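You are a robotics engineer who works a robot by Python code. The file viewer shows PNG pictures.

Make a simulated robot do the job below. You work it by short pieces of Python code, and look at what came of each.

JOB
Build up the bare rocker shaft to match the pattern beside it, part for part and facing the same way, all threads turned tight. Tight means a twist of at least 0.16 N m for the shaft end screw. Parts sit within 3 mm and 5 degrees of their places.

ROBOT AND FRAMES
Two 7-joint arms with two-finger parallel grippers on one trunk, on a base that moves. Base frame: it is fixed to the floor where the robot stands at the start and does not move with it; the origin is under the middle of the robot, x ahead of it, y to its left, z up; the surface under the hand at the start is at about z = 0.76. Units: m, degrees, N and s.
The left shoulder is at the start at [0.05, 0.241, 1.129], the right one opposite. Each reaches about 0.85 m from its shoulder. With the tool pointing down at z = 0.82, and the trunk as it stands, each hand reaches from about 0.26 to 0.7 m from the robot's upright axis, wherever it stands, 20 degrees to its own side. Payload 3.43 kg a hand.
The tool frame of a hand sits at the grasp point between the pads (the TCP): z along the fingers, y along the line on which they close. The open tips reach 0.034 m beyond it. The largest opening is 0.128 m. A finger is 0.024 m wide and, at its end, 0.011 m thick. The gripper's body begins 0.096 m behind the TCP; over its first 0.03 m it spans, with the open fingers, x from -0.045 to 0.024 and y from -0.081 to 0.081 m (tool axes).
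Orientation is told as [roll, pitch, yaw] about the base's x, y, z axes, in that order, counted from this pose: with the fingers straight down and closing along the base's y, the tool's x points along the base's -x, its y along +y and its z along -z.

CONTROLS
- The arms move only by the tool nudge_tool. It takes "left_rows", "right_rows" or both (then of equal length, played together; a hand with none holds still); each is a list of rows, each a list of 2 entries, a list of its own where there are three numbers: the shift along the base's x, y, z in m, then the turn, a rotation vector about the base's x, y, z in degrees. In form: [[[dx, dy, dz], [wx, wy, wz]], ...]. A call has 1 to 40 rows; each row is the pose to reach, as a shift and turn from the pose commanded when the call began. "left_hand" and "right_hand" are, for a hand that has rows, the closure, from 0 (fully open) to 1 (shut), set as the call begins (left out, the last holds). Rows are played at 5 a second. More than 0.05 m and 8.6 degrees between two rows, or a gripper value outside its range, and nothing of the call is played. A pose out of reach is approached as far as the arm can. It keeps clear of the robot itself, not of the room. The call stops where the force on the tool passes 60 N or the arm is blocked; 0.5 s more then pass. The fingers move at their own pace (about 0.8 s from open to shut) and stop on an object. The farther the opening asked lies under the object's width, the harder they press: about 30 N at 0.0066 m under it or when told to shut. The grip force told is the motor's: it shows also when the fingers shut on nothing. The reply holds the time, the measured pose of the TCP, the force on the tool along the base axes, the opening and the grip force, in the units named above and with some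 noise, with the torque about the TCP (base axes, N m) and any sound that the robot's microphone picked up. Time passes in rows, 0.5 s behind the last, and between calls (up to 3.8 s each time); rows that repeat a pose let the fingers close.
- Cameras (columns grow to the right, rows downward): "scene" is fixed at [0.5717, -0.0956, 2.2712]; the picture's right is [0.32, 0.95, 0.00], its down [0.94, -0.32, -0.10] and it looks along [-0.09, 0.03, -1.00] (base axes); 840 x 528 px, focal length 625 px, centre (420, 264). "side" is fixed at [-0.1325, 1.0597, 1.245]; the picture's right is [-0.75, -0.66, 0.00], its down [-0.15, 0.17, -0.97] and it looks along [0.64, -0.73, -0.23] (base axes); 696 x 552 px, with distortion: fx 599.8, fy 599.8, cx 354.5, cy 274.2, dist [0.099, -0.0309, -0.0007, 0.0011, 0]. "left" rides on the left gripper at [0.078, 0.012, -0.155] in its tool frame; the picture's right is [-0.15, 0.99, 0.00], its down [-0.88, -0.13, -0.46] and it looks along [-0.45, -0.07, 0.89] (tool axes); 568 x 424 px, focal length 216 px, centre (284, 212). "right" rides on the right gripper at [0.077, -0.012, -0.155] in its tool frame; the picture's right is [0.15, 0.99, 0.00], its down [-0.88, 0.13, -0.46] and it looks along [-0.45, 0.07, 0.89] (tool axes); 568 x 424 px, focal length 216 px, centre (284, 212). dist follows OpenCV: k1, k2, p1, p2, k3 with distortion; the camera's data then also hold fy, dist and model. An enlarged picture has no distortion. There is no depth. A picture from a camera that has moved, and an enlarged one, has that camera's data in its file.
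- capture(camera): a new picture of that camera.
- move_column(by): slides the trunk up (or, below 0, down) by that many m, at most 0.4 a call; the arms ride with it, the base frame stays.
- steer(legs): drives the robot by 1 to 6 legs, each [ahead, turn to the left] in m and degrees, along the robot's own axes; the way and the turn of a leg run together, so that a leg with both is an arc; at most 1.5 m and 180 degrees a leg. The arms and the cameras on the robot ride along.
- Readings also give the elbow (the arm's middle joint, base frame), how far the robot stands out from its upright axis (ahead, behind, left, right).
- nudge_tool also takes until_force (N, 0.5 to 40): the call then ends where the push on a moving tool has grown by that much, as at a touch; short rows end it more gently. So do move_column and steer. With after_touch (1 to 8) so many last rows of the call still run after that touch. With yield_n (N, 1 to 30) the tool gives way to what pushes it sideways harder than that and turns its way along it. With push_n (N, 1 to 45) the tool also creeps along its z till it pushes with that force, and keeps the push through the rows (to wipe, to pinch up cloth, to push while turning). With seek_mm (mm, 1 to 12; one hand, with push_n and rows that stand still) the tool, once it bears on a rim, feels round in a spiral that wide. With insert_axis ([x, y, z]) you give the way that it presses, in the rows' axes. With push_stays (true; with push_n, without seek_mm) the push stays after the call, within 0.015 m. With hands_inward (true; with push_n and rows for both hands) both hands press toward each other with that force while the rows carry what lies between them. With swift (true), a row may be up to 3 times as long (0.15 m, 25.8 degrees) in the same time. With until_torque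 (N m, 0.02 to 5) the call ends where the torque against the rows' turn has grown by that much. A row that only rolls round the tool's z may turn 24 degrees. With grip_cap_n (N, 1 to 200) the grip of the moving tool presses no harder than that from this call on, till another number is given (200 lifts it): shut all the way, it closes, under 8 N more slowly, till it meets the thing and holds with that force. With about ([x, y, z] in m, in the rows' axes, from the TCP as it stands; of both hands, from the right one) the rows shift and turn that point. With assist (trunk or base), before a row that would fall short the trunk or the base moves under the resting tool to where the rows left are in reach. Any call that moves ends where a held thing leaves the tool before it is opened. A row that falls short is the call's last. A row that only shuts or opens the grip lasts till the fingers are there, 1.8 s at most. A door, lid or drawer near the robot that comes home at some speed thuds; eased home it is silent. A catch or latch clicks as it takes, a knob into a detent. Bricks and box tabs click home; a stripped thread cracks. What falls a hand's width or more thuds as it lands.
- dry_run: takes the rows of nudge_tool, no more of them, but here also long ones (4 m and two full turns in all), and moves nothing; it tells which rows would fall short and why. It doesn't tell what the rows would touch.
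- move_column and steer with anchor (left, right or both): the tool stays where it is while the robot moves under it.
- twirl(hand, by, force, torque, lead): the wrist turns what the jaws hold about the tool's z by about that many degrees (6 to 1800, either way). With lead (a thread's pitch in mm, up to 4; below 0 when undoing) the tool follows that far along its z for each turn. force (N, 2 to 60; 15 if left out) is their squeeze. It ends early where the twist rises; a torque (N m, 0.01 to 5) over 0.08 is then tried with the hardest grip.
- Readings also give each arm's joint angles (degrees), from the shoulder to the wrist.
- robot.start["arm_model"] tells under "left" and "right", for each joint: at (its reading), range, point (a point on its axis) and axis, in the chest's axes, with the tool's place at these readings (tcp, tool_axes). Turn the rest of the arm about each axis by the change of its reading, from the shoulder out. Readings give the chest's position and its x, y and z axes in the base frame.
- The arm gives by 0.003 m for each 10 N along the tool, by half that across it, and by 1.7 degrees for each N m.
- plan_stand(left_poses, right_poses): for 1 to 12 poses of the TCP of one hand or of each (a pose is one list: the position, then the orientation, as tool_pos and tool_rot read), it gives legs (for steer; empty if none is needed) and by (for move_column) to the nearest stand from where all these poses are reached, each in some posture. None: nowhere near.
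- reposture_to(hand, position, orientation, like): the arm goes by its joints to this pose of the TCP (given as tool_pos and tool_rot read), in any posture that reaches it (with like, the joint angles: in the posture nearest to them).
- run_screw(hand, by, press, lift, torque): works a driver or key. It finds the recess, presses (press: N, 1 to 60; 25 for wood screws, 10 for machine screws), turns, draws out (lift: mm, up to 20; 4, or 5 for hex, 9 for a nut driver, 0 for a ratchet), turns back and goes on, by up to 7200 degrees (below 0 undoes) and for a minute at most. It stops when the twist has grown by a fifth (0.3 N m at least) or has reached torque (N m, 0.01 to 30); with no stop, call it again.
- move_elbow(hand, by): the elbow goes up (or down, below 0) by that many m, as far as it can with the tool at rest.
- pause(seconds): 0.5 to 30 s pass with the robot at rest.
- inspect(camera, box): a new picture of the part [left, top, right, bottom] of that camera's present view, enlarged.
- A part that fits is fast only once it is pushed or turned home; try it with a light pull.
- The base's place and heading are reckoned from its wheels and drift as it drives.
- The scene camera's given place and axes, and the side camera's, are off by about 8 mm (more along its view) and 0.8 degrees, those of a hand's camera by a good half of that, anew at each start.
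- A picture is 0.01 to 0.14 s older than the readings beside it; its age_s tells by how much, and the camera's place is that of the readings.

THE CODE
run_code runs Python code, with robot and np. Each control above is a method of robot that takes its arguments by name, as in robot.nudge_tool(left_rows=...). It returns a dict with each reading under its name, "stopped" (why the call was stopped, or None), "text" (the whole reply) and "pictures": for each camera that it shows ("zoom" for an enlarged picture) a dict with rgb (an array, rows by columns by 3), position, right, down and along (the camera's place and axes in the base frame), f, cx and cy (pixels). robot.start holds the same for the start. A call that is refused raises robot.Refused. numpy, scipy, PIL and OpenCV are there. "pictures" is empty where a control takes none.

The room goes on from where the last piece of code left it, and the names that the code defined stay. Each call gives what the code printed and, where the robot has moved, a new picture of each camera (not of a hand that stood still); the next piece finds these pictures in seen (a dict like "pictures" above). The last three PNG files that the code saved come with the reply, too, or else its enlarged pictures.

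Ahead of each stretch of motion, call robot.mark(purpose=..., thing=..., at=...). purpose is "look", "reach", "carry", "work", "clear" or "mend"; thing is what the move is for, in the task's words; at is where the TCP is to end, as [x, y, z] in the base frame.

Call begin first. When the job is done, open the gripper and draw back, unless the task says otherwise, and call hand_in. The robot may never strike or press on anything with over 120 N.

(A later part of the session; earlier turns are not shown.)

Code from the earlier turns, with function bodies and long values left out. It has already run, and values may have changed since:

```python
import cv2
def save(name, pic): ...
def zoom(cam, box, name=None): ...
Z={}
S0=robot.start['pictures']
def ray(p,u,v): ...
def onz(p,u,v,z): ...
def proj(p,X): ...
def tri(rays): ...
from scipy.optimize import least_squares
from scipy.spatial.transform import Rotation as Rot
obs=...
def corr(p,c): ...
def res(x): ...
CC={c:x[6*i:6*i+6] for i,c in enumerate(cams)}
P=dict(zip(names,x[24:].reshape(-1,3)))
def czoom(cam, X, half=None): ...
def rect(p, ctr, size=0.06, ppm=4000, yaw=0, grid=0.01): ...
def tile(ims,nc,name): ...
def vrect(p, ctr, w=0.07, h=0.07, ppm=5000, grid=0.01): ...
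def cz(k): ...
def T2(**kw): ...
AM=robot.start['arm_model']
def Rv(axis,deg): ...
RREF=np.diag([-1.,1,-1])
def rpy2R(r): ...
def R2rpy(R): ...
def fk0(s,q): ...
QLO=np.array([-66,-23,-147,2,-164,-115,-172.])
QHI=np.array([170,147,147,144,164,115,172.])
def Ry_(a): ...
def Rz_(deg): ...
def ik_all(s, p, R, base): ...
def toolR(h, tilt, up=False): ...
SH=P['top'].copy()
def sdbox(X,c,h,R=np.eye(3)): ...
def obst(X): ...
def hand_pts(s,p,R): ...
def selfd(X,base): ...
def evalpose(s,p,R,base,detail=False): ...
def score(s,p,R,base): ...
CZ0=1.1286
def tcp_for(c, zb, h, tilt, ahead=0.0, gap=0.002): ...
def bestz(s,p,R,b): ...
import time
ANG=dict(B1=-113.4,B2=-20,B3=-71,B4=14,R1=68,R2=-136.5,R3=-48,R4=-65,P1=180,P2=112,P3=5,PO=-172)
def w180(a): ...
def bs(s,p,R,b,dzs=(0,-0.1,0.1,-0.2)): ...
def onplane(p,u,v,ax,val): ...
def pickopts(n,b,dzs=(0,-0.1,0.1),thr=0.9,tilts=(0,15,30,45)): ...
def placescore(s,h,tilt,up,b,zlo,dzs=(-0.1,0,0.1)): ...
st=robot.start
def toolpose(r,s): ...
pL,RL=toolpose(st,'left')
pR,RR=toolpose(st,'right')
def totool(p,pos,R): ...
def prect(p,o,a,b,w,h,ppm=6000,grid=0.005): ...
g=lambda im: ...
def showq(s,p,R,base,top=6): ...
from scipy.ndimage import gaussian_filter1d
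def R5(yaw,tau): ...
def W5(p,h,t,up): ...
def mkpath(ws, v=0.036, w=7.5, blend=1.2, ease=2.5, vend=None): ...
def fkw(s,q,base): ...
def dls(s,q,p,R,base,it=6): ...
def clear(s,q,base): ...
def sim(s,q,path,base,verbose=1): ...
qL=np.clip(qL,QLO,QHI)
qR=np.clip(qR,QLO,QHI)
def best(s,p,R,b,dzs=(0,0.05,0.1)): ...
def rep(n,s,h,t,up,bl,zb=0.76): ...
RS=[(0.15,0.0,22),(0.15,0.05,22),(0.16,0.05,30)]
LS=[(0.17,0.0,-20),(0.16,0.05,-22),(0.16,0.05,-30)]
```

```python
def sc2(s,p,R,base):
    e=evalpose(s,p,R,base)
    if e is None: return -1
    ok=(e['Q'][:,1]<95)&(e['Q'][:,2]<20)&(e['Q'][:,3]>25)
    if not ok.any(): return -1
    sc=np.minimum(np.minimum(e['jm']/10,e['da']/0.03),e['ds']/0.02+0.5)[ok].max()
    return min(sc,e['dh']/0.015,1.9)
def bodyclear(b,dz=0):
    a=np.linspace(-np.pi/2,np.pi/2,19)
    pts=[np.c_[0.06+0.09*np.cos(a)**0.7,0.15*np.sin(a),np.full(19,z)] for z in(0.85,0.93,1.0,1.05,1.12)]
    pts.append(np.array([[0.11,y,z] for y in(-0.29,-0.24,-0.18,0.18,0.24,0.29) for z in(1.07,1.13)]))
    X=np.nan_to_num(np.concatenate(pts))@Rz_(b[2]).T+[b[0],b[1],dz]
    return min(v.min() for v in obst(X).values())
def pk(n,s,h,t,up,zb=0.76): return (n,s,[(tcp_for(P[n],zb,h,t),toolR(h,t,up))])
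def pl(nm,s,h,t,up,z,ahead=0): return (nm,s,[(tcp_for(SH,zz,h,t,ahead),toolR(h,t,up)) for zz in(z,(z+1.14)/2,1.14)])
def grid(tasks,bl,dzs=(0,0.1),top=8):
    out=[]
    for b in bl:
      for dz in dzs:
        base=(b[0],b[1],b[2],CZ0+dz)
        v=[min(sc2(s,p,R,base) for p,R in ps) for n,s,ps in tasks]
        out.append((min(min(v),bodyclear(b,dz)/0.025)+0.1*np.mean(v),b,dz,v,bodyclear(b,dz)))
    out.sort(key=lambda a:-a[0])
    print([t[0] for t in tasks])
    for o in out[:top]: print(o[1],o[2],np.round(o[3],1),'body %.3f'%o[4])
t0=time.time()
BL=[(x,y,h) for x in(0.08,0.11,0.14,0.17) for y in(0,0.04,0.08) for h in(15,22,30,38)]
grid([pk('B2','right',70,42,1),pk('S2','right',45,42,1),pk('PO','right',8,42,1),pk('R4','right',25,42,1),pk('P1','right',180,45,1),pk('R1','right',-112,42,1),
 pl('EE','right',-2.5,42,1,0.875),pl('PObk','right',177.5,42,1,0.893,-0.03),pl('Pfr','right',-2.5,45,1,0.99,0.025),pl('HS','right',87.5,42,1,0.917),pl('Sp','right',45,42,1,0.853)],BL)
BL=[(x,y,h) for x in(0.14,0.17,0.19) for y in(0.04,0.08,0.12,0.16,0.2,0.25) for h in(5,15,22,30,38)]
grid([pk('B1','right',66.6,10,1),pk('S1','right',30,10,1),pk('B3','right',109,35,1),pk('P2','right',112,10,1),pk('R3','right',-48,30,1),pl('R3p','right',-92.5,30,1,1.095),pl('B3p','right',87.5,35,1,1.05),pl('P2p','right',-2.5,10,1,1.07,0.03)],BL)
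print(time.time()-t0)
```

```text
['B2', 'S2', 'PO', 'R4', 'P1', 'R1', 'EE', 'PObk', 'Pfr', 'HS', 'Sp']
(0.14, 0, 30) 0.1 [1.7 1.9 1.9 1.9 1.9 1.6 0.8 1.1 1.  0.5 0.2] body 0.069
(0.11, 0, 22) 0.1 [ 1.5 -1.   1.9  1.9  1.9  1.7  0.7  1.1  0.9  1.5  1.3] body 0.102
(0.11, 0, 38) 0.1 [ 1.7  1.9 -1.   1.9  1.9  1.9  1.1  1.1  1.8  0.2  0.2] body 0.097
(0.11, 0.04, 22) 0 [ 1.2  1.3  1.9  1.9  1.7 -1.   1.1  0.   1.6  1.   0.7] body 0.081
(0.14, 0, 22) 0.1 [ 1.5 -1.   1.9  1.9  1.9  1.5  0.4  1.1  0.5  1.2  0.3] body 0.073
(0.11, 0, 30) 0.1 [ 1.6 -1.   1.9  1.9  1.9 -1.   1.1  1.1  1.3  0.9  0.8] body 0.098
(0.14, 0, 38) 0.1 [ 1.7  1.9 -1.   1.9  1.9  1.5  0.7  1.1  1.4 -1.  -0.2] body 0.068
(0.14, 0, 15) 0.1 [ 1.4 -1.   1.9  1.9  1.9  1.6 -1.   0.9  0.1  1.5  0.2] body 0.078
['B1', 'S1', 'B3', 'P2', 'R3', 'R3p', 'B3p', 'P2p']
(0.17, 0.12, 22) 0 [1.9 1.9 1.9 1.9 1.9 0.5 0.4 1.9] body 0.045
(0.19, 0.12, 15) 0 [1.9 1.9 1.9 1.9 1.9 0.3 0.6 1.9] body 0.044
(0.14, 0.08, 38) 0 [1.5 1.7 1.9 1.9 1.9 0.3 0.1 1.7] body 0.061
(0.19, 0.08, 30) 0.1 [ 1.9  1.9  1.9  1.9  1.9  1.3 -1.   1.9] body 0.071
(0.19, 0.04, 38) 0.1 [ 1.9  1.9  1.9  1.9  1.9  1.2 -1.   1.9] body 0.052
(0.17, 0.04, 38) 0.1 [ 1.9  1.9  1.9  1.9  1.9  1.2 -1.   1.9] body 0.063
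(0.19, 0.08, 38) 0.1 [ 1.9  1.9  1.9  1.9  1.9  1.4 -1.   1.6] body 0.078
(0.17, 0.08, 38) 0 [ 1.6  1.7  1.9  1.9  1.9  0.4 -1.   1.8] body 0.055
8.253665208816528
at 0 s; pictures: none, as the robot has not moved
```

```python
BL=[(x,y,h) for x in(0,0.03,0.06) for y in(0,) for h in(10,15,20,25)]
grid([pk('W2','left',30,43,1,0.778),pl('Wp','left',-20,43,1,0.79),pk('R2','right',43.5,43,1),pl('HS','right',87.5,43,1,0.793),pk('P3','left',5,48,1),pl('Pfr','left',-2.5,48,1,0.811,0.025)],BL,dzs=(0,0.05,0.1),top=12)
grid([pk('W2','left',30,38,0,0.778),pl('Wp','left',-20,38,0,0.79),pk('R2','right',43.5,38,0),pl('HS','right',87.5,38,0,0.793),pk('P3','left',5,45,0),pl('Pfr','left',-2.5,45,0,0.811,0.025)],BL,dzs=(0,0.05,0.1),top=6)
for z in(0.793,0.9,1.14):
  for t,up in((43,1),(38,0)):
    print(z,t,up,best('right',tcp_for(SH,z,87.5,t),toolR(87.5,t,up),(0.03,0,18),(0,)));print(z,t,up,best('right',tcp_for(SH,z,87.5,t),toolR(87.5,t,up),(0.03,0,18),(0.1,)))
```

```text
['W2', 'Wp', 'R2', 'HS', 'P3', 'Pfr']
(0, 0, 20) 0.1 [1.9 1.8 1.9 1.1 1.9 1.3] body 0.213
(0, 0, 25) 0.1 [1.9 1.8 1.9 1.  1.9 1.3] body 0.210
(0.03, 0, 20) 0.1 [1.9 1.4 1.9 1.  1.9 1.3] body 0.184
(0, 0, 15) 0.1 [1.9 1.6 1.9 1.  1.9 1.3] body 0.217
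(0, 0, 15) 0.05 [1.9 1.5 1.9 1.  1.9 1.3] body 0.208
(0.03, 0, 15) 0.1 [1.9 1.  1.9 1.1 1.9 1. ] body 0.187
(0, 0, 10) 0.1 [1.9 1.2 1.9 0.9 1.9 1.2] body 0.220
(0, 0, 10) 0.05 [1.9 1.  1.9 0.9 1.9 1. ] body 0.201
(0, 0, 10) 0 [1.9 1.1 1.9 0.9 1.9 1.1] body 0.170
(0.03, 0, 15) 0.05 [1.9 0.9 1.9 0.9 1.9 0.9] body 0.187
(0.06, 0, 20) 0.1 [1.9 0.8 1.9 1.  1.9 0.8] body 0.154
(0.03, 0, 10) 0.1 [1.9 0.5 1.9 1.  1.9 0.6] body 0.190
['W2', 'Wp', 'R2', 'HS', 'P3', 'Pfr']
(0, 0, 25) 0.1 [1.9 1.6 1.9 1.6 1.9 1.6] body 0.210
(0.03, 0, 20) 0.1 [1.9 1.6 1.9 1.6 1.9 1.6] body 0.184
(0, 0, 20) 0.1 [1.9 1.6 1.9 1.5 1.9 1.6] body 0.213
(0, 0, 15) 0.1 [1.9 1.6 1.9 1.5 1.9 1.6] body 0.217
(0, 0, 15) 0.05 [1.9 1.6 1.9 1.4 1.9 1.6] body 0.208
(0, 0, 15) 0 [1.9 1.6 1.9 1.3 1.9 1.6] body 0.178
0.793 43 1 0.9 dz0.00 n2 jm10 da0.028 ds0.120 shaft0.026 q[108, 17, -137, 107, -144, 8, 69]
0.793 43 1 0.9 dz0.10 n2 jm9 da0.027 ds0.125 shaft0.026 q[88, 18, -132, 96, -155, 10, 66]
0.793 38 0 1.3 dz0.00 n5 jm16 da0.040 ds0.121 shaft0.026 q[106, 17, -131, 105, -106, 16, -149]
0.793 38 0 1.6 dz0.10 n6 jm16 da0.048 ds0.120 shaft0.026 q[89, 15, -131, 95, -128, 14, -138]
0.9 43 1 1.7 dz0.00 n12 jm29 da0.076 ds0.140 shaft0.026 q[111, 28, -118, 112, -91, 25, 17]
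0.9 43 1 1.7 dz0.10 n13 jm28 da0.086 ds0.142 shaft0.026 q[95, 27, -119, 108, -114, 22, 27]
0.9 38 0 0.6 dz0.00 n1 jm6 da0.093 ds0.095 shaft0.026 q[131, 10, -141, 109, -29, 9, 153]
0.9 38 0 1.8 dz0.10 n9 jm18 da0.093 ds0.127 shaft0.026 q[103, 20, -126, 106, -104, 20, -154]
1.14 43 1 4.7 dz0.00 n23 jm47 da0.157 ds0.138 shaft0.133 q[113, 29, -79, 97, -70, 66, 6]
1.14 43 1 3.6 dz0.10 n24 jm36 da0.148 ds0.139 shaft0.133 q[82, 25, -57, 108, -96, 77, 10]
1.14 38 0 1.7 dz0.00 n6 jm17 da0.220 ds0.109 shaft0.136 q[150, 17, -127, 92, -18, 47, 155]
1.14 38 0 1.5 dz0.10 n4 jm15 da0.220 ds0.109 shaft0.136 q[144, 17, -131, 104, -25, 31, 157]
at 0 s; pictures: none, as the robot has not moved
```

```python
Z['lf1']=zoom('left',[150,180,262,264]);Z['lf2']=zoom('left',[335,160,447,244]);Z['rf1']=zoom('right',[135,165,247,249]);Z['rf2']=zoom('right',[325,180,437,264])
tile([g(Z[k]['rgb']) for k in('lf1','lf2','rf1','rf2')],2,'a.png')
for s,k in(('left','l'),('right','r')):
    m=AM[s];print(s,{a:b for a,b in totool(S0[s],np.array(m['tcp'])+[0,0,CZ0],np.array(m['tool_axes']).T).items() if a!='rgb'})
for i in range(3):
    r=robot.capture(camera='left');print({k:v for k,v in r.items() if k not in('pictures',)},r['pictures']['left']['position'],r['pictures']['left']['along'])
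```

```text
left {'position': array([ 0.078 ,  0.0114, -0.1547]), 'right': array([-0.1462,  0.9892,  0.0013]), 'down': array([-0.8806, -0.1295, -0.456 ]), 'along': array([-0.4509, -0.0678,  0.89  ]), 'f': 215.7, 'cx': 284.0, 'cy': 212.0, 'age_s': 0.111}
right {'position': array([ 0.0769, -0.0125, -0.1547]), 'right': array([0.1478, 0.989 , 0.0002]), 'down': array([-0.8807,  0.1316, -0.4552]), 'along': array([-0.4502,  0.0671,  0.8904]), 'f': 215.7, 'cx': 284.0, 'cy': 212.0, 'age_s': 0.12}
{'stopped': None, 'text': 'taken', 'taken': ''} [0.1663 0.1941 1.4166] [ 0.4511 -0.0683 -0.8899]
{'stopped': None, 'text': 'taken', 'taken': ''} [0.1663 0.1941 1.4166] [ 0.4511 -0.0683 -0.8899]
{'stopped': None, 'text': 'taken', 'taken': ''} [0.1663 0.1941 1.4166] [ 0.4511 -0.0683 -0.8899]
at 0 s; pictures: a.png
```

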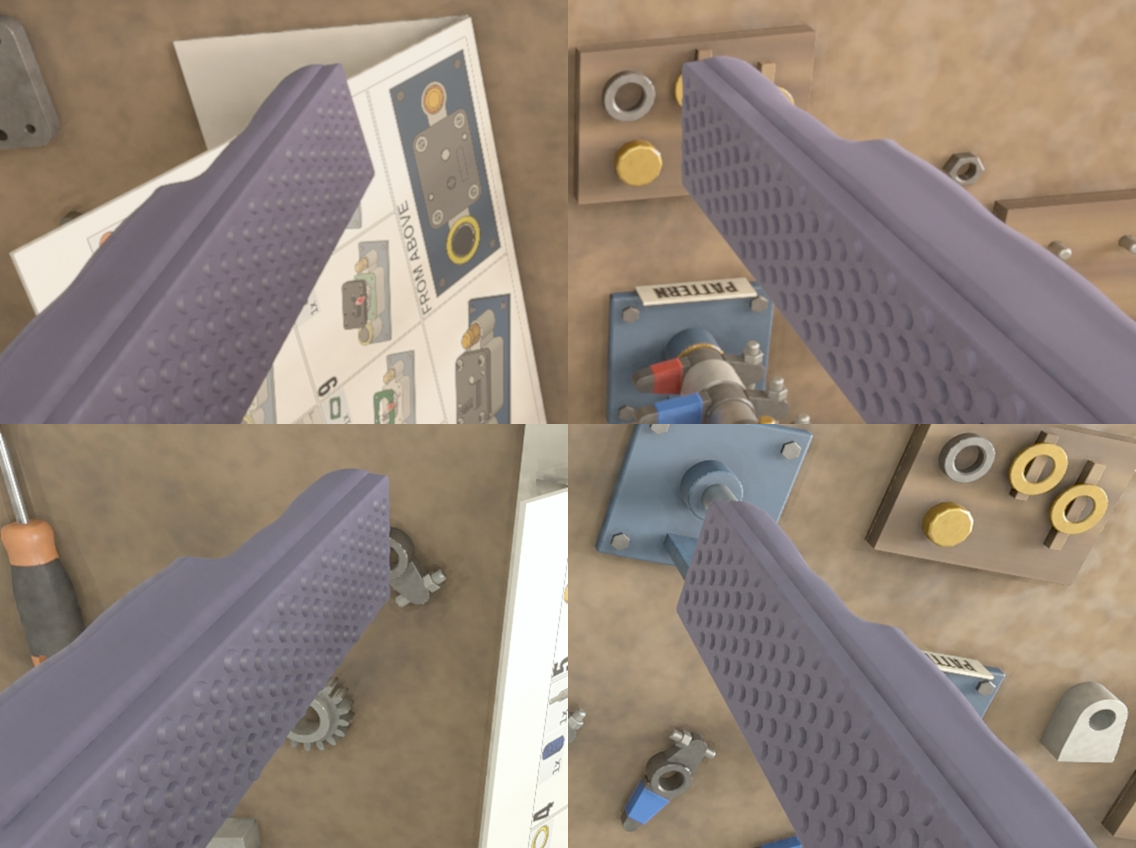

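```python
MNT={}
for s,sg in(('left',1),('right',-1)):
    al=np.array([-0.4505,-0.0672*sg,0.8902]);al/=np.linalg.norm(al);rt=np.array([-0.1475*sg,0.989,0]);rt-=al*(al@rt);rt/=np.linalg.norm(rt)
    MNT[s]=(np.array([0.0775,0.012*sg,-0.1548]),np.stack([rt,np.cross(al,rt),al],1))
def cam2tool(s,p):
    Rc=np.stack([p['right'],p['down'],p['along']],1);U,_,Vt=np.linalg.svd(Rc);Rc=U@Vt
    R=Rc@MNT[s][1].T;return np.array(p['position'])-R@MNT[s][0],R
HE={'left':np.zeros(6),'right':np.zeros(6)}
def toolcam(s,p,he=None):
    he=HE[s] if he is None else he
    Rc=Rot.from_rotvec(he[3:]).as_matrix()@MNT[s][1]
    q=dict(p);q.update(position=MNT[s][0]+he[:3],right=Rc[:,0],down=Rc[:,1],along=Rc[:,2]);return q
def handcam(s,p,he=None,T=None):
    # corrected hand camera in the robot's frame, or with T=(dx,dy,dz,yaw rad) in the world frame
    t,R=cam2tool(s,p)
    if T is not None: t,R=r2w(t,T),Rz_(np.degrees(T[3]))@R
    q=toolcam(s,p,he);q['position']=t+R@q['position']
    for k in('right','down','along'): q[k]=R@q[k]
    return q
PIV=np.array([0.449,0.198,0])
def r2w(X,T): return (np.array(X)-PIV)@Rz_(np.degrees(T[3])).T+PIV+T[:3]
def w2r(X,T): return (np.array(X)-PIV-T[:3])@Rz_(np.degrees(T[3]))+PIV
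fobs=[('lf1',-1,0.128,(342,66),(374,173),(240,423)),('lf2',1,0.128,(115,62),(115,187),(304,423)),('rf1',-1,0.128,(389,53),(390,176),(197,423)),('rf2',1,0.128,(139,77),(109,185),(247,423))]
for n,k,uv in [('col','lf2',(61,96)),('scr','lf2',(72,164)),('pboltA','lf2',(63,315)),('boltB','rf2',(223,26)),('boltD','rf2',(52,117)),('col','rf2',(401,34)),('W1','rf2',(471,44)),('W2','rf2',(512,85)),('scr','rf2',(382,102)),('P3','rf2',(534,295)),('B2','rf2',(103,357))]: obs[n][k]=uv
STAND={}  # picture key -> stand index (0: the start, exact)
TS=[np.zeros(4)]
tobs=[]   # (fixed picture key, stand, hand pose (t,R), point in tool frame, uv)
SIDE={'l':'left','r':'right'}
def BA(show=True):
    global CC,HE,P,TS,FG
    names=list(obs);ns=len(TS)-1
    def unpack(x):
        C=dict(t=x[:6],s=x[6:12]);H=dict(left=x[12:18],right=x[18:24]);F=x[24:27]
        T=[np.zeros(4)]+list(x[27:27+4*ns].reshape(-1,4));X=dict(zip(names,x[27+4*ns:].reshape(-1,3)));return C,H,F,T,X
    def res(x,lab=None):
        C,H,F,T,X=unpack(x);cc={}
        def cam(k):
            if k not in cc: cc[k]=corr(Z[k],C[k[0]]) if k[0] in'ts' else handcam(SIDE[k[0]],Z[k],H[SIDE[k[0]]],T[STAND.get(k,0)])
            return cc[k]
        r=[]
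        for n in names:
            for k,uv in obs[n].items():
                e=proj(cam(k),X[n])-uv;r+=list(e)
                if lab is not None and np.abs(e).max()>1.5: lab.append((n,k,e.round(1).tolist()))
        for k,sg,w,a,b,c in fobs:
            q=toolcam(SIDE[k[0]],Z[k],H[SIDE[k[0]]]);y=sg*(w/2+F[2]);e=[]
            if a is not None: e+=list(proj(q,[F[0],y,F[1]])-a)
            B=proj(q,[-F[0],y,F[1]])
            if b is not None: e+=list(B-b)
            if c is not None:
                d=proj(q,[-F[0],y,-0.02])-B;d/=np.linalg.norm(d);u=np.array(c)-B;e.append(d[0]*u[1]-d[1]*u[0])
            r+=[v/1.2 for v in e]
            if lab is not None and np.abs(e).max()>1.5: lab.append((k,np.round(e,1).tolist()))
        for k,si,(t,R),xl,uv in tobs:
            e=proj(cam(k),r2w(t+R@np.array(xl),T[si]))-uv;r+=list(e/2)
            if lab is not None: lab.append(('tool',k,e.round(1).tolist()))
        for c in'ts': r+=list(C[c][:3]/0.006)+list(np.degrees(C[c][3:])/0.5)
        for s in H: r+=list(H[s][:3]/0.003)+list(np.degrees(H[s][3:])/0.3)
        r+=list((F-[0.012,0.034,0])/[0.0005,0.0005,0.0005])
        for t in T[1:]: r+=list(t/[0.02,0.02,0.001,0.05])
        for g_ in (['B1','B2','B3','B4','R1'],['boltA','boltB','boltC','boltD','pboltA','pboltB','pboltD'],['P1','P3'],['h1','h2'],['W1','W2']):
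            z=np.array([X[n][2] for n in g_]); r+=list((z-z.mean())/0.0003)
        return np.array(r)
    for n in names:
        if n not in P: P[n]=tri([ray(wc(k),*uv) for k,uv in obs[n].items()])[0]
    x0=np.r_[CC['t'],CC['s'],HE['left'],HE['right'],FG,np.ravel(TS[1:]),np.ravel([P[n] for n in names])]
    sol=least_squares(res,x0,x_scale=0.01,loss='soft_l1',f_scale=2)
    C,HE,FG,TS,X=unpack(sol.x);CC.update(C);P.update(X)
    if show:
        lab=[];res(sol.x,lab);print(lab)
        for c in'ts': print(c,CC[c][:3]*1000,np.degrees(CC[c][3:]))
        for s in HE: print(s,HE[s][:3]*1000,np.degrees(HE[s][3:]))
        print('F',FG*1000,'T',[np.r_[t[:3]*1000,np.degrees(t[3])].round(2).tolist() for t in TS[1:]])
        sd=np.sqrt(np.diag(np.linalg.inv(sol.jac.T@sol.jac)));print('sd top',sd[27+4*ns:].reshape(-1,3)[names.index('top')]*1000,'he',sd[12:24]*1000)
        print({n:P[n].round(4).tolist() for n in('top','W2','B1','R1')})
def wc(k): return corr(Z[k],CC[k[0]]) if k[0] in'ts' else handcam(SIDE[k[0]],Z[k],None,TS[STAND.get(k,0)])
FG=np.array([0.012,0.034,0]);t0=time.time();BA();print(time.time()-t0)
```

```text
[('B2', 'r1', [0.5, 1.5]), ('B3', 's6', [-0.7, 2.3]), ('S2', 's6', [0.7, 1.7]), ('R1', 's5', [2.5, 0.8]), ('lf2', [0.2, 3.4, -0.2, -3.6, -0.0]), ('rf1', [-0.9, -0.0, -1.4, -4.5, 4.2]), ('rf2', [4.2, -1.1, 0.1, -0.4, -4.4])]
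t [ 2.3131 -1.4144 -7.5672] [ 0.3765 -0.1169 -0.1687]
s [ 4.7067  0.3611 -2.1513] [ 0.0579  0.2989 -0.1333]
left [-1.3474 -3.903   0.3317] [-0.0177  0.3938  0.0611]
right [-0.0051  1.4773  3.1453] [-0.2001  0.2998  0.105 ]
F [11.4375 33.8523  0.839 ] T []
sd top [1.5388 1.3543 1.9373] he [0.6746 0.4234 1.4897 1.6057 2.0932 1.8618 0.7537 0.3888 1.4676 1.4254 2.4342 1.6422]
{'top': [0.4458, 0.1977, 1.1261], 'W2': [0.4217, 0.4298, 0.7838], 'B1': [0.6309, 0.124, 0.774], 'R1': [0.2919, -0.4891, 0.7742]}
4.984630584716797
at 0 s; pictures: none, as the robot has not moved
```

```python
b1=(0,0,20,CZ0+0.09)
def back(w,d): 
    w=np.array(w,float);w[:3]-=R5(*w[3:])[:,2]*d;return w
def upz(w,d): return np.array(w,float)+[0,0,d,0,0]
wL0=np.r_[Rz_(20)@pL+[0,0,0.09],20,0];wR0=np.r_[Rz_(20)@pR+[0,0,0.09],20,0]
for up,t,t3 in((1,44,50),(0,38,45)):
    print('camera up',up)
    g5=W5(tcp_for(P['W2'],0.778,30,t),30,t,up)
    q,_,_=sim('left',qL,mkpath([wL0,np.r_[0.33,0.37,1.08,(wL0[3]+2*g5[3])/3,g5[4]*0.7],back(g5,0.06),g5]),b1)
    hp=-20
    top=W5(tcp_for(SH,1.145,hp,t),hp,t,up);bot=W5(tcp_for(SH,0.79,hp,t),hp,t,up)
    q,_,_=sim('left',q,np.r_[mkpath([g5,upz(g5,0.05),np.r_[0.39,0.27,1.17,top[3],top[4]],upz(top,0.02),top]),mkpath([top,bot])],b1)
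    g5=W5(tcp_for(P['P3'],0.76,5,t3,0.025),5,t3,up)
    q,_,_=sim('left',q,mkpath([bot,back(bot,0.07),np.r_[0.40,0.42,0.92,g5[3],g5[4]],back(g5,0.07),g5]),b1)
    top=W5(tcp_for(SH,1.145,-2.5,t3,0.025),-2.5,t3,up);bot=W5(tcp_for(SH,0.811,-2.5,t3,0.025),-2.5,t3,up)
    q,_,_=sim('left',q,np.r_[mkpath([g5,upz(g5,0.05),np.r_[0.45,0.48,0.95,g5[3],g5[4]],np.r_[0.44,0.3,1.18,top[3],top[4]],upz(top,0.02),top]),mkpath([top,bot])],b1)
for up,t,y0,y1 in((0,38,-202,-2.5),(1,44,-22,-182.5),(1,44,-382,-182.5)):
    print('right up',up)
    g5=W5(tcp_for(P['R1'],0.76,158,t),158,t,up);g5[3]=y0
    q,_,_=sim('right',qR,mkpath([wR0,np.r_[0.36,-0.35,1.12,(wR0[3]+2*g5[3])/3,g5[4]*0.3],back(g5,0.06),g5]),b1)
    top=W5(tcp_for(SH,1.145,-2.5,t),-2.5,t,up);bot=W5(tcp_for(SH,0.793,-2.5,t),-2.5,t,up);top[3]=bot[3]=y1
    q,_,_=sim('right',q,np.r_[mkpath([g5,upz(g5,0.05),np.r_[0.42,-0.25,1.14,(y0+y1)/2,g5[4]],upz(top,0.02),top]),mkpath([top,bot])],b1)
```

```text
camera up 1
 n=31 err 0.0005 jm [13. 58.  0. 13.  0.  0. 42.] end [  93.   35. -144.  107. -164.   56.  130.] E [0.15 0.49 1.22] {}
 n=30 err 0.0003 jm [15. 45.  0. 11.  0. 59. 43.] end [  72.   36. -113.  109. -164.   39.   73.] E [0.14 0.49 1.13] {'h_shaft': (0.03, 27)}
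 n=18 err 0.0002 jm [89. 52. 22. 20.  0. 72. 96.] end [  74.   29. -125.   47. -145.   -0.   76.] E [0.17 0.46 1.13] {'h_shaft': (0.034, 0), 'f_pattern': (0.032, 14)}
 n=33 err 0.0266 jm [36. 29.  2. 18.  0. 56. 42.] end [ 100.    6. -145.  109. -164.   54.  130.] E [0.25 0.37 1.26] {'h_shaft': (0.011, 32), 'f_pattern': (0.029, 3)}
camera up 0
 n=20 err 0.0001 jm [14. 65. 15. 12. 10.  1. 62.] end [  89.   42. -132.  105. -154.   53.  -69.] E [0.12 0.51 1.2 ] {}
 n=30 err 0.0002 jm [30. 50. 14. 16.  9. 61. 26.] end [  88.   27. -129.  107. -155.   35.  -97.] E [0.19 0.46 1.2 ] {'h_shaft': (0.025, 28)}
 n=18 err 0.0002 jm [67. 45.  0. 21.  8. 76. 74.] end [  81.   22. -147.   44. -146.   -6.  -83.] E [0.2  0.44 1.16] {'h_shaft': (0.029, 0), 'h_pattern': (0.028, 17), 'f_pattern': (0.031, 14)}
 n=33 err 0.0005 jm [20. 35.  0. 22.  0. 63. 53.] end [  94.   15. -137.  109. -164.   52.  -62.] E [0.23 0.41 1.22] {'h_shaft': (0.024, 32), 'h_pattern': (0.029, 0), 'f_pattern': (0.029, 3)}
right up 0
 n=35 err 0.1596 jm [ 0. 40.  0. 13. 76.  0. 75.] end [  83.   91. -135.   73.  -60.   78.    9.] E [ 0.24 -0.5   1.2 ] {'h_self': (0.043, 3)}
 n=45 err 0.2286 jm [  0.   0.  13.  18.  40.   0. 101.] end [ -66.  147.   49.  124. -124.   50.  -58.] E [ 0.42 -0.27  1.32] {'h_board': (0.05, 44)}
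right up 1
 n=27 err 0.1060 jm [ 0. 39.  0. 20. 87.  0.  0.] end [  -8.   82.  -36.   63.  -67.   91. -172.] E [ 0.24 -0.49  1.16] {}
 n=42 err 0.2391 jm [ 0.  0. 56.  0. 34. 20.  0.] end [ -66.  147.   48.  126. -130.   53.  125.] E [ 0.42 -0.27  1.32] {'h_board': (0.042, 41)}
right up 1
 n=59 err 0.1674 jm [ 0. 16.  0.  4. 36.  0.  0.] end [ 163.  131. -147.   56. -128.  115.  172.] E [ 0.17 -0.45  1.03] {'h_self': (0.047, 2)}
 n=45 err 0.0876 jm [ 9.  0.  0. 28. 39.  0.  0.] end [  92.  -23. -137.   80. -116.   73.  142.] E [0.35 0.01 1.21] {'a_self': (0.005, 41), 'h_shaft': (0.03, 44)}
at 0 s; pictures: none, as the robot has not moved
```

```python
LAST={}
def brief(r,hands=('left','right')):
    LAST.update({k:v for k,v in r.items() if k!='pictures'})
    print('t',r.get('time_s'),'stopped:',r['stopped'],'base',r.get('robot x, y, heading'),'chest',r.get('chest position'))
    for s in hands:
        if s+'_tool_pos' in r: print(' ',s,r[s+'_tool_pos'],r[s+'_tool_rot'],'F',r[s+'_contact_force'],'M',r[s+'_moment'],'w',r[s+'_grip_width'],r[s+'_gripper_force'],'q',r[s+'_joint angles'],'E',r[s+'_elbow'])
    known=('time_s','left_','right_','trunk','robot x','stands','chest','stopped','text','pictures')
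    ex={k:v for k,v in r.items() if not k.startswith(known)}
    if ex: print('  extra',ex)
robot.mark(purpose='reach',thing='brass washer',at=[0.41,0.42,0.812])
r=robot.move_column(by=0.09);brief(r)
r=robot.steer(legs=[[0,20]]);brief(r);print(r['text'])
```

```text
t 1.7 stopped: None base [0.0009, 0.0011, 0.4] chest [0.0008, -0.0006, 1.2185]
  left [0.2452, 0.1819, 1.3523] [0.0, -0.1, 0.0] F [-0.4, 0.0, -0.8] M [-0.01, 0.02, 0.02] w 0.128 0.0 q [156.5, 41.1, -95.6, 100.4, -30.2, 115.1, -108.7] E [0.1525, 0.4279, 1.4445]
  right [0.3008, -0.0504, 1.3544] [0.1, 0.0, -0.2] F [-0.6, -0.4, 0.4] M [-0.05, 0.03, 0.03] w 0.1281 0.0 q [138.9, 16.6, -79.8, 81.9, -42.3, 115.1, -98.8] E [0.2466, -0.3095, 1.4498]
t 3.3 stopped: None base [0.0001, 0.0029, 20.8] chest [0.0007, -0.001, 1.2185]
  left [0.163, 0.2564, 1.3518] [0.0, -0.1, 20.8] F [0.6, 0.2, 0.1] M [0.01, 0.02, 0.0] w 0.128 0.1 q [156.6, 41.1, -95.6, 100.4, -30.2, 115.2, -108.7] E [-0.0118, 0.458, 1.445]
  right [0.3004, 0.0598, 1.355] [0.2, -0.1, 20.7] F [-0.4, -0.4, 0.3] M [-0.01, 0.02, 0.02] w 0.1281 0.1 q [138.9, 16.5, -79.8, 81.8, -42.4, 115.2, -98.9] E [0.3387, -0.1993, 1.4494]
time_s: 3.3
left_tool_pos: [0.163, 0.2564, 1.3518]
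left_tool_rot: [0.0, -0.1, 20.8]
left_contact_force: [0.6, 0.2, 0.1]
left_moment: [0.01, 0.02, 0.0]
left_grip_width: 0.128
left_gripper_force: 0.1
left_joint angles: [156.6, 41.1, -95.6, 100.4, -30.2, 115.2, -108.7]
left_elbow: [-0.0118, 0.458, 1.445]
right_tool_pos: [0.3004, 0.0598, 1.355]
right_tool_rot: [0.2, -0.1, 20.7]
right_contact_force: [-0.4, -0.4, 0.3]
right_moment: [-0.01, 0.02, 0.02]
right_grip_width: 0.1281
right_gripper_force: 0.1
right_joint angles: [138.9, 16.5, -79.8, 81.8, -42.4, 115.2, -98.9]
right_elbow: [0.3387, -0.1993, 1.4494]
trunk travel left (down, up): [-0.39, 0.011]
robot x, y, heading: [0.0001, 0.0029, 20.8]
stands out: [0.346, 0.28, 0.493, 0.376]
chest position: [0.0007, -0.001, 1.2185]
chest axes: [[0.9356, 0.3531, -0.0001], [-0.3531, 0.9356, 0.0004], [0.0002, -0.0003, 1.0]]
at 3 s; pictures: scene, right, left, side
```

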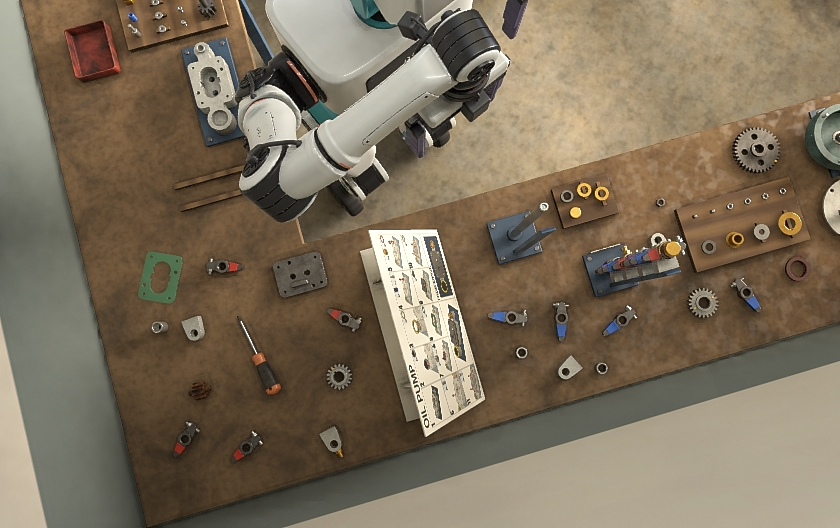

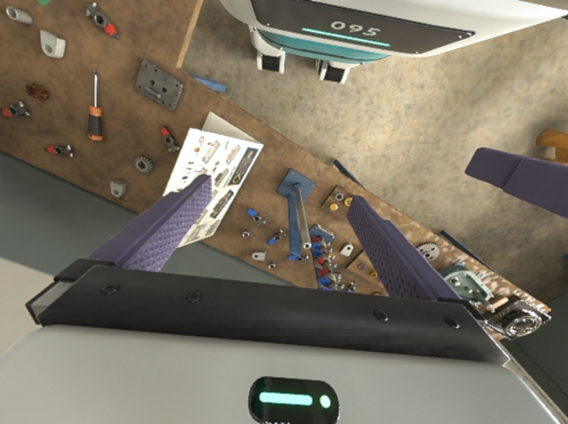

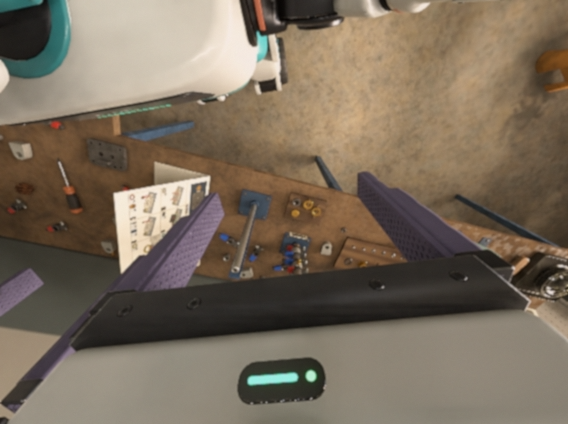

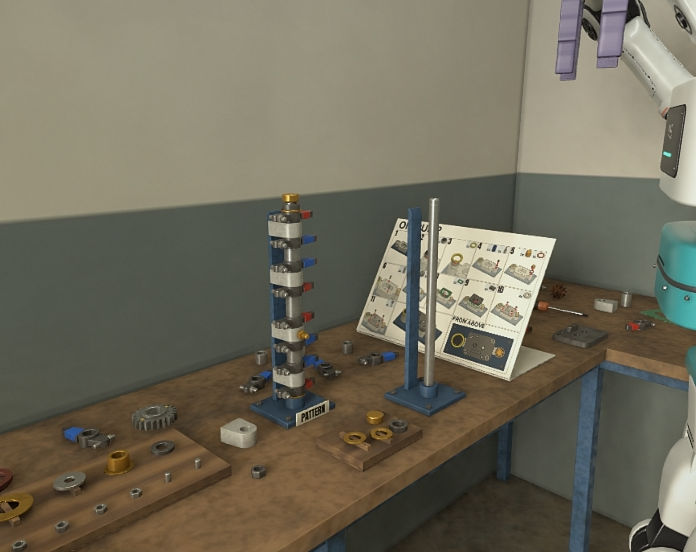

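```python
from scipy.ndimage import map_coordinates, gaussian_filter
from scipy.optimize import minimize
def circ(r,dz=0,a0=0,a1=360,c=(0,0),n=None,wt=1):
    n=n or max(8,int(abs(a1-a0)*np.pi/180*r/0.001));a=np.radians(np.linspace(a0,a1,n,endpoint=False))
    return np.c_[c[0]+r*np.cos(a),c[1]+r*np.sin(a),np.full(n,dz),-np.sin(a),np.cos(a),np.zeros(n),np.full(n,wt)]
def seg(a,b,dz=0,wt=1):
    a=np.array(a,float);b=np.array(b,float);L=np.linalg.norm(b-a);n=max(3,int(L/0.001));t=(np.arange(n)+0.5)/n
    return np.c_[a+(b-a)*t[:,None],np.full(n,dz),np.tile((b-a)/L,(n,1)),np.zeros(n),np.full(n,wt)]
def rocker(L):
    # x toward the coloured tip; top of hub at dz 0
    d=-0.003
    return np.r_[circ(0.0148),circ(0.0102),seg((0.0165,0.011),(L-0.0105,0.0068),d),seg((0.0165,-0.011),(L-0.0105,-0.0068),d),seg((0.0165,-0.011),(0.0165,0.011),d),seg((L-0.0105,-0.0068),(L-0.0105,0.0068),d),
      circ(0.006,d,-80,80,(L-0.006,0)),seg((-0.011,0.011),(-0.031,0.0075),d),seg((-0.011,-0.011),(-0.031,-0.0075),d),circ(0.0075,d,100,260,(-0.030,0))]
MOD=dict(B=rocker(0.056),R=rocker(0.050),W=np.r_[circ(0.017),circ(0.0097)],col=np.r_[circ(0.015),circ(0.0102)],S=np.r_[circ(0.0128),circ(0.0102)],scr=circ(0.0132,-0.0007),
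  P=np.r_[circ(0.0095),circ(0.017,0,96,264),seg((-0.0018,0.0169),(0.027,0.02)),seg((-0.0018,-0.0169),(0.027,-0.02)),seg((0.027,0.02),(0.035,0.02)),seg((0.027,-0.02),(0.035,-0.02)),seg((0.035,-0.02),(0.035,0.02))],
  bolt=circ(0.0049),top=np.r_[circ(0.009,-0.002),circ(0.0072,0,wt=0.5),circ(0.0052,0,wt=0.5)])
def kind(n):
    if n in('col','scr','top'): return n
    if n=='ptop': return 'scr'
    if 'bolt' in n: return 'bolt'
    return n[0]
def place(M,c,yaw,Rx=None):
    R=Rz_(yaw) if Rx is None else Rx@Rz_(yaw); return M[:,:3]@R.T+c,M[:,3:6]@R.T
def grads(p,sig):
    im=p['rgb'].astype(np.float32);im=np.sqrt(im+8)
    return [[gaussian_filter(im[...,c],sig,order=o) for c in range(3)] for o in((0,1),(1,0))]
def escore(p,G,M,c,yaw,Rx=None,cap=None):
    X,Tn=place(M,c,yaw,Rx);uv=proj(p,X);t=proj(p,X+Tn*1e-4)-uv;t/=np.linalg.norm(t,axis=1)[:,None]
    co=[uv[:,1]-0.5,uv[:,0]-0.5]
    e=np.sqrt(sum((map_coordinates(G[0][k],co,order=1)*t[:,1]-map_coordinates(G[1][k],co,order=1)*t[:,0])**2 for k in range(3)))
    return (np.tanh(e/cap)*M[:,6]).sum()/M[:,6].sum()
def fit(p,kd,c0,yaw0=0,rng=0.006,fityaw=None,Rx=None,M=None):
    M=MOD[kd] if M is None else M;c0=np.array(c0,float);fityaw=(kd in'BRP') if fityaw is None else fityaw
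    Rb=np.eye(3) if Rx is None else Rx
    ppm=p['f']/((c0-p['position'])@p['along'])
    sig=max(1.2,0.0004*ppm);G=grads(p,sig);cap=np.percentile(np.hypot(G[0][1],G[1][1]),98)*1.7
    st_=0.0007;a=np.arange(-rng,rng+1e-9,st_)
    sc=[(escore(p,G,M[::2],c0+Rb@[x,y,0],yaw0,Rx,cap),x,y) for x in a for y in a]
    _,x,y=max(sc);v=np.array([x*1000,y*1000,0.])
    for sg in(sig,max(1.0,0.00018*ppm)):
        G=grads(p,sg);cap=np.percentile(np.hypot(G[0][1],G[1][1]),98)*1.7
        f=lambda v:-escore(p,G,M,c0+Rb@[v[0]/1000,v[1]/1000,0],yaw0+(v[2] if fityaw else 0),Rx,cap)
        r=minimize(f,v,method='Nelder-Mead',options=dict(xatol=0.01,fatol=1e-5,initial_simplex=v+np.r_[np.zeros((1,3)),np.diag([0.4,0.4,1.5])]));v=r.x
    return c0+Rb@[v[0]/1000,v[1]/1000,0],yaw0+(v[2] if fityaw else 0),-r.fun
def overlay(p,items,crop=None,size=380,gam=0.7):
    im=(255*(p['rgb']/255.)**gam).astype(np.uint8);pts=[proj(p,place(MOD[k] if isinstance(k,str) else k,*a)[0]) for k,*a in items]
    if crop is None:
        A=np.concatenate(pts);c=(A.min(0)+A.max(0))/2;h=(A.max(0)-A.min(0)).max()*0.65+4
    else: c,h=np.array(crop[:2]),crop[2]
    k=size/(2*h);Mx=np.array([[k,0,size/2-k*c[0]+0.5*k-0.5],[0,k,size/2-k*c[1]+0.5*k-0.5]]);out=cv2.warpAffine(im,Mx,(size,size),flags=cv2.INTER_CUBIC)
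    for j,u in enumerate(pts):
        for x,y in (u-c)*k+size/2-0.5: cv2.circle(out,(int(x*16),int(y*16)),14,[(0,255,0),(255,0,255),(0,255,255)][j%3],-1,cv2.LINE_AA,4)
    return out
def hzoom(s,X,T=None,half=47.4):
    # enlarged hand picture about point X (world if T is given); returns the raw picture
    full=robot.capture(camera=s)['pictures'][s];u,v=proj(handcam(s,full,None,T),X)
    hw,hh=half,half*424/568;u=np.clip(u,hw,568-hw);v=np.clip(v,hh,424-hh)
    return zoom(s,[int(u-hw),int(v-hh),int(np.ceil(u+hw)),int(np.ceil(v+hh))])
NK=[0]
def landmarks(s,si,names,rng=0.005,half=47.4):
    ims=[];out=[]
    for n in names:
        raw=hzoom(s,P[n],TS[si],half);p=handcam(s,raw,None,TS[si])
        c,yaw,sc=fit(p,kind(n),P[n],ANG.get(n,0),rng)
        NK[0]+=1;key='%s#%d'%(s[0],NK[0]);Z[key]=raw;STAND[key]=si;out.append((n,key,tuple(proj(p,c))))
        print(n,((c-P[n])*1000).round(1),'yaw %.1f'%yaw,'score %.2f'%sc)
        im=overlay(p,[(kind(n),c,yaw)],size=230);cv2.putText(im,n,(3,14),0,0.5,(255,255,0),1);ims.append(im)
    return out,ims
TS.append(np.zeros(4))
t0=time.time()
o1,i1=landmarks('right',1,['boltA','boltB','boltC','boltD','top','col','scr','W1','B1','S1','R1','P1','P3'],0.009)
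o2,i2=landmarks('left',1,['boltA','boltB','top','col','scr','W1','W2','B1','P3','S1','P1'],0.009)
tile(i1+i2,6,'a.png');print(time.time()-t0)
```

```text
boltA [-1.   4.4  0. ] yaw 0.0 score 0.59
boltB [-1.5  4.7  0. ] yaw 0.0 score 0.62
boltC [-8.8  6.8  0. ] yaw 0.0 score 0.20
boltD [-1.3  4.3  0. ] yaw 0.0 score 0.48
top [0.5 4.4 0. ] yaw 0.0 score 0.56
col [-1.4  4.6  0. ] yaw 0.0 score 0.85
scr [-1.7  5.   0. ] yaw 0.0 score 0.86
W1 [-2.1  3.9  0. ] yaw 0.0 score 0.65
B1 [-0.5  5.3  0. ] yaw -113.9 score 0.45
S1 [-1.5  5.6  0. ] yaw 0.0 score 0.69
R1 [1.9 2.1 0. ] yaw 67.1 score 0.63
P1 [3.  2.7 0. ] yaw 181.4 score 0.79
P3 [-2.4  4.9  0. ] yaw 6.7 score 0.85
boltA [-0.5  2.4  0. ] yaw 0.0 score 0.58
boltB [-0.9  2.5  0. ] yaw 0.0 score 0.56
top [1.7 1.3 0. ] yaw 0.0 score 0.70
col [-1.   2.8  0. ] yaw 0.0 score 0.71
scr [-1.   2.9  0. ] yaw 0.0 score 0.74
W1 [-1.5  2.6  0. ] yaw 0.0 score 0.86
W2 [-1.8  2.3  0. ] yaw 0.0 score 0.75
B1 [-0.3  3.8  0. ] yaw -113.9 score 0.46
P3 [-1.6  3.3  0. ] yaw 6.7 score 0.79
S1 [-1.2  3.8  0. ] yaw 0.0 score 0.77
P1 [2.7 1.9 0. ] yaw 181.4 score 0.71
52.47212767601013
at 3 s; pictures: a.png
```

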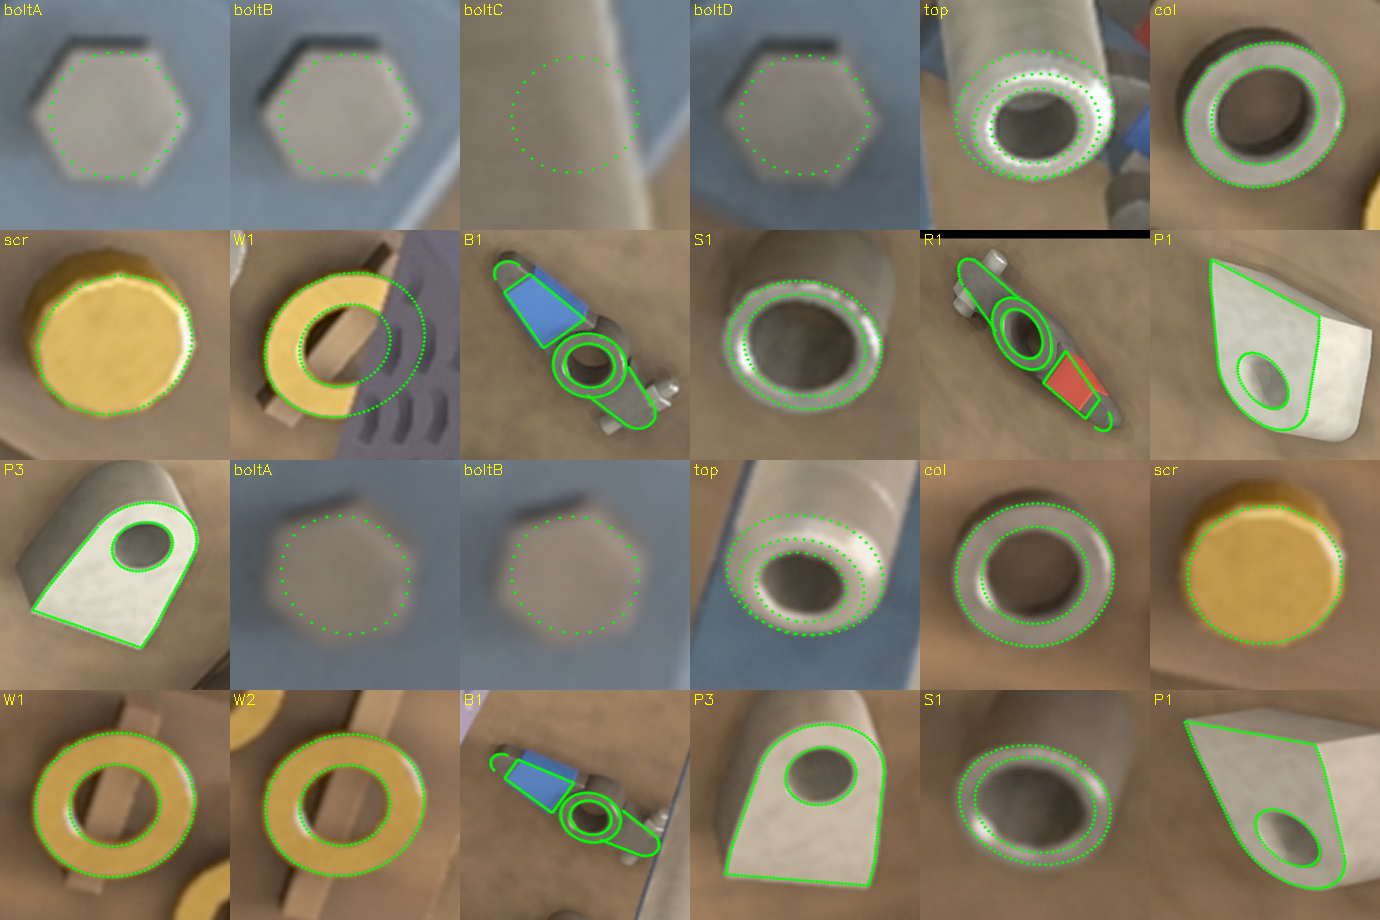

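```python
def addobs(o,skip=()):
    for n,k,uv in o:
        if n not in skip: obs[n][k]=uv
addobs(o1,('boltC',));addobs(o2,('B1',))
ANG['P3']=6.5
fobs=[(k,sg,w,None if k in('rf2',) else a,b,None if k[0]=='r' else c) for k,sg,w,a,b,c in fobs]
BA()
def meas(s):
    p=robot.capture(camera=s)['pictures'][s];return cam2tool(s,p)
def to5(p,R,yawref):
    y=R[:,1];yaw=np.degrees(np.arctan2(y[1],y[0]))-90;yaw=yawref+w180(yaw-yawref)
    z=Rz_(-yaw)@R[:,2];return np.r_[p,yaw,np.degrees(np.arctan2(z[0],-z[2]))]
CMD={}
def sync(s,yawref=None):
    p,R=meas(s);yr=CMD[s]['w'][3] if yawref is None else yawref
    CMD[s]=dict(p=p,R=R,w=to5(p,R,yr));return CMD[s]['w']
def rows_for(s,path):
    c=CMD[s];return [[(w[:3]-c['p']).round(5).tolist(),Rot.from_matrix(R5(w[3],w[4])@c['R'].T).as_rotvec(degrees=True).round(3).tolist()] for w in path]
def base_now():
    ax=np.array(LAST['chest axes']);c=LAST['chest position'];return (c[0],c[1],np.degrees(np.arctan2(ax[0][1],ax[0][0])),c[2])
def qnow(s): return np.clip(np.array(LAST[s+'_joint angles']),QLO,QHI)
def dry(s,path):
    idx=np.unique(np.round(np.linspace(0,len(path)-1,min(40,len(path)))).astype(int))
    return robot.dry_run(**{s+'_rows':rows_for(s,path[idx])})['text']
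LOG=[]
def run(paths,grip=None,quiet=False,**kw):
    n=max(len(p) for p in paths.values());args=dict(kw)
    for s,p in paths.items():
        p=np.r_[p,np.repeat(p[-1:],n-len(p),0)];args[s+'_rows']=rows_for(s,p)
    for s,wd in (grip or {}).items(): args[s+'_hand']=float(np.clip(1-wd/0.128,0,1))
    q0={s:qnow(s) for s in paths};b0=base_now()
    r=robot.nudge_tool(**args)
    if quiet: LAST.update({k:v for k,v in r.items() if k!='pictures'})
    else: brief(r,tuple(paths))
    for s,p in paths.items():
        LOG.append((s,q0[s],p,b0,qnow(s),base_now()))
        pm,Rm=meas(s);w=p[-1];e=(pm-w[:3])*1000;ea=Rot.from_matrix(Rm@R5(w[3],w[4]).T).as_rotvec(degrees=True)
        if not quiet: print('  ',s,'miss mm',e.round(1),'deg',ea.round(2))
        if r['stopped'] or np.linalg.norm(e)>4: sync(s,w[3])
        else: CMD[s]=dict(p=w[:3].copy(),R=R5(w[3],w[4]),w=w.copy())
    return r
print(sync('left',20),sync('right',20),base_now())
```

```text
[('B3', 's6', [-0.7, 2.3]), ('S2', 's6', [0.8, 1.8]), ('top', 'l#16', [1.7, -0.1]), ('R1', 's5', [2.4, 0.8]), ('lf1', [-1.8, -2.3, 0.6, 1.4, 0.3]), ('lf2', [0.7, 1.4, 0.2, -3.0, -1.0]), ('rf1', [0.6, 0.6, 0.2, -1.9])]
t [  2.7846  -3.4011 -11.3444] [ 0.4802 -0.0408 -0.198 ]
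s [ 6.5618 -4.4814  1.354 ] [ 0.1023  0.3481 -0.1234]
left [-1.121  -3.835   0.5222] [0.0014 0.2847 0.0562]
right [0.7869 1.1167 2.7295] [-0.2573  0.2019  0.1235]
F [11.6805 33.8675  0.9155] T [[1.28, -4.19, -1.24, -0.26]]
sd top [0.9102 0.6622 1.6495] he [0.6556 0.3033 1.4866 1.0371 1.6186 1.4984 0.7272 0.3818 1.4831 1.3365 1.7071 1.5064]
{'top': [0.4457, 0.196, 1.1291], 'W2': [0.4212, 0.4277, 0.788], 'B1': [0.6292, 0.1238, 0.7782], 'R1': [0.2917, -0.4861, 0.7784]}
[ 0.1631  0.2563  1.3532 20.7388  0.0785] [ 0.2989  0.0604  1.3551 20.6947  0.139 ] (0.0007, -0.001, np.float64(20.67675102891148), 1.2185)
at 3 s; pictures: none, as the robot has not moved
```

```python
SI=1
def PR(n): return w2r(P[n],TS[SI])
def AR(n): return ANG[n]-np.degrees(TS[SI][3])
SH=PR('top');PT=PR('ptop')
c=PR('W2');h,t=25,38
g5=W5(tcp_for(c,c[2]-0.003-0.004,h,t,gap=0),h,t,0);pre=back(g5,0.05)
path=mkpath([CMD['left']['w'],np.r_[0.30,0.37,1.10,23,22],back(g5,0.12),pre])
sim('left',qnow('left'),path,base_now());d=dry('left',path);print(d,g5)
if d.startswith('every'):
    robot.mark(purpose='reach',thing='brass washer',at=g5[:3].round(4).tolist())
    r=run({'left':path},{'left':0.046})
```

```text
n=19 err 0.0001 jm [14. 65. 16.  8. 10.  0. 60.] end [  93.   50. -131.  117. -154.   55.  -76.] E [0.08 0.53 1.22] {}
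every row is in reach [ 0.4085  0.4269  0.8164 25.     38.    ]
t 7.4 stopped: None base [0.0001, 0.0029, 20.8] chest [0.0005, -0.0006, 1.2187]
  left [0.3804, 0.4149, 0.8521] [0.1, -37.8, 24.8] F [-0.6, -1.5, -0.2] M [0.0, 0.0, -0.01] w 0.0452 0.0 q [87.9, 51.7, -124.2, 116.1, -153.9, 56.8, -80.8] E [0.0705, 0.5321, 1.1999]
  extra {"left joints allow a turn about the tool's z of": [110.0, -300.0]}
   left miss mm [-0.2  0.6 -2.3] deg [-0.06  0.23  0.05]
at 7 s; pictures: scene, left, side
```

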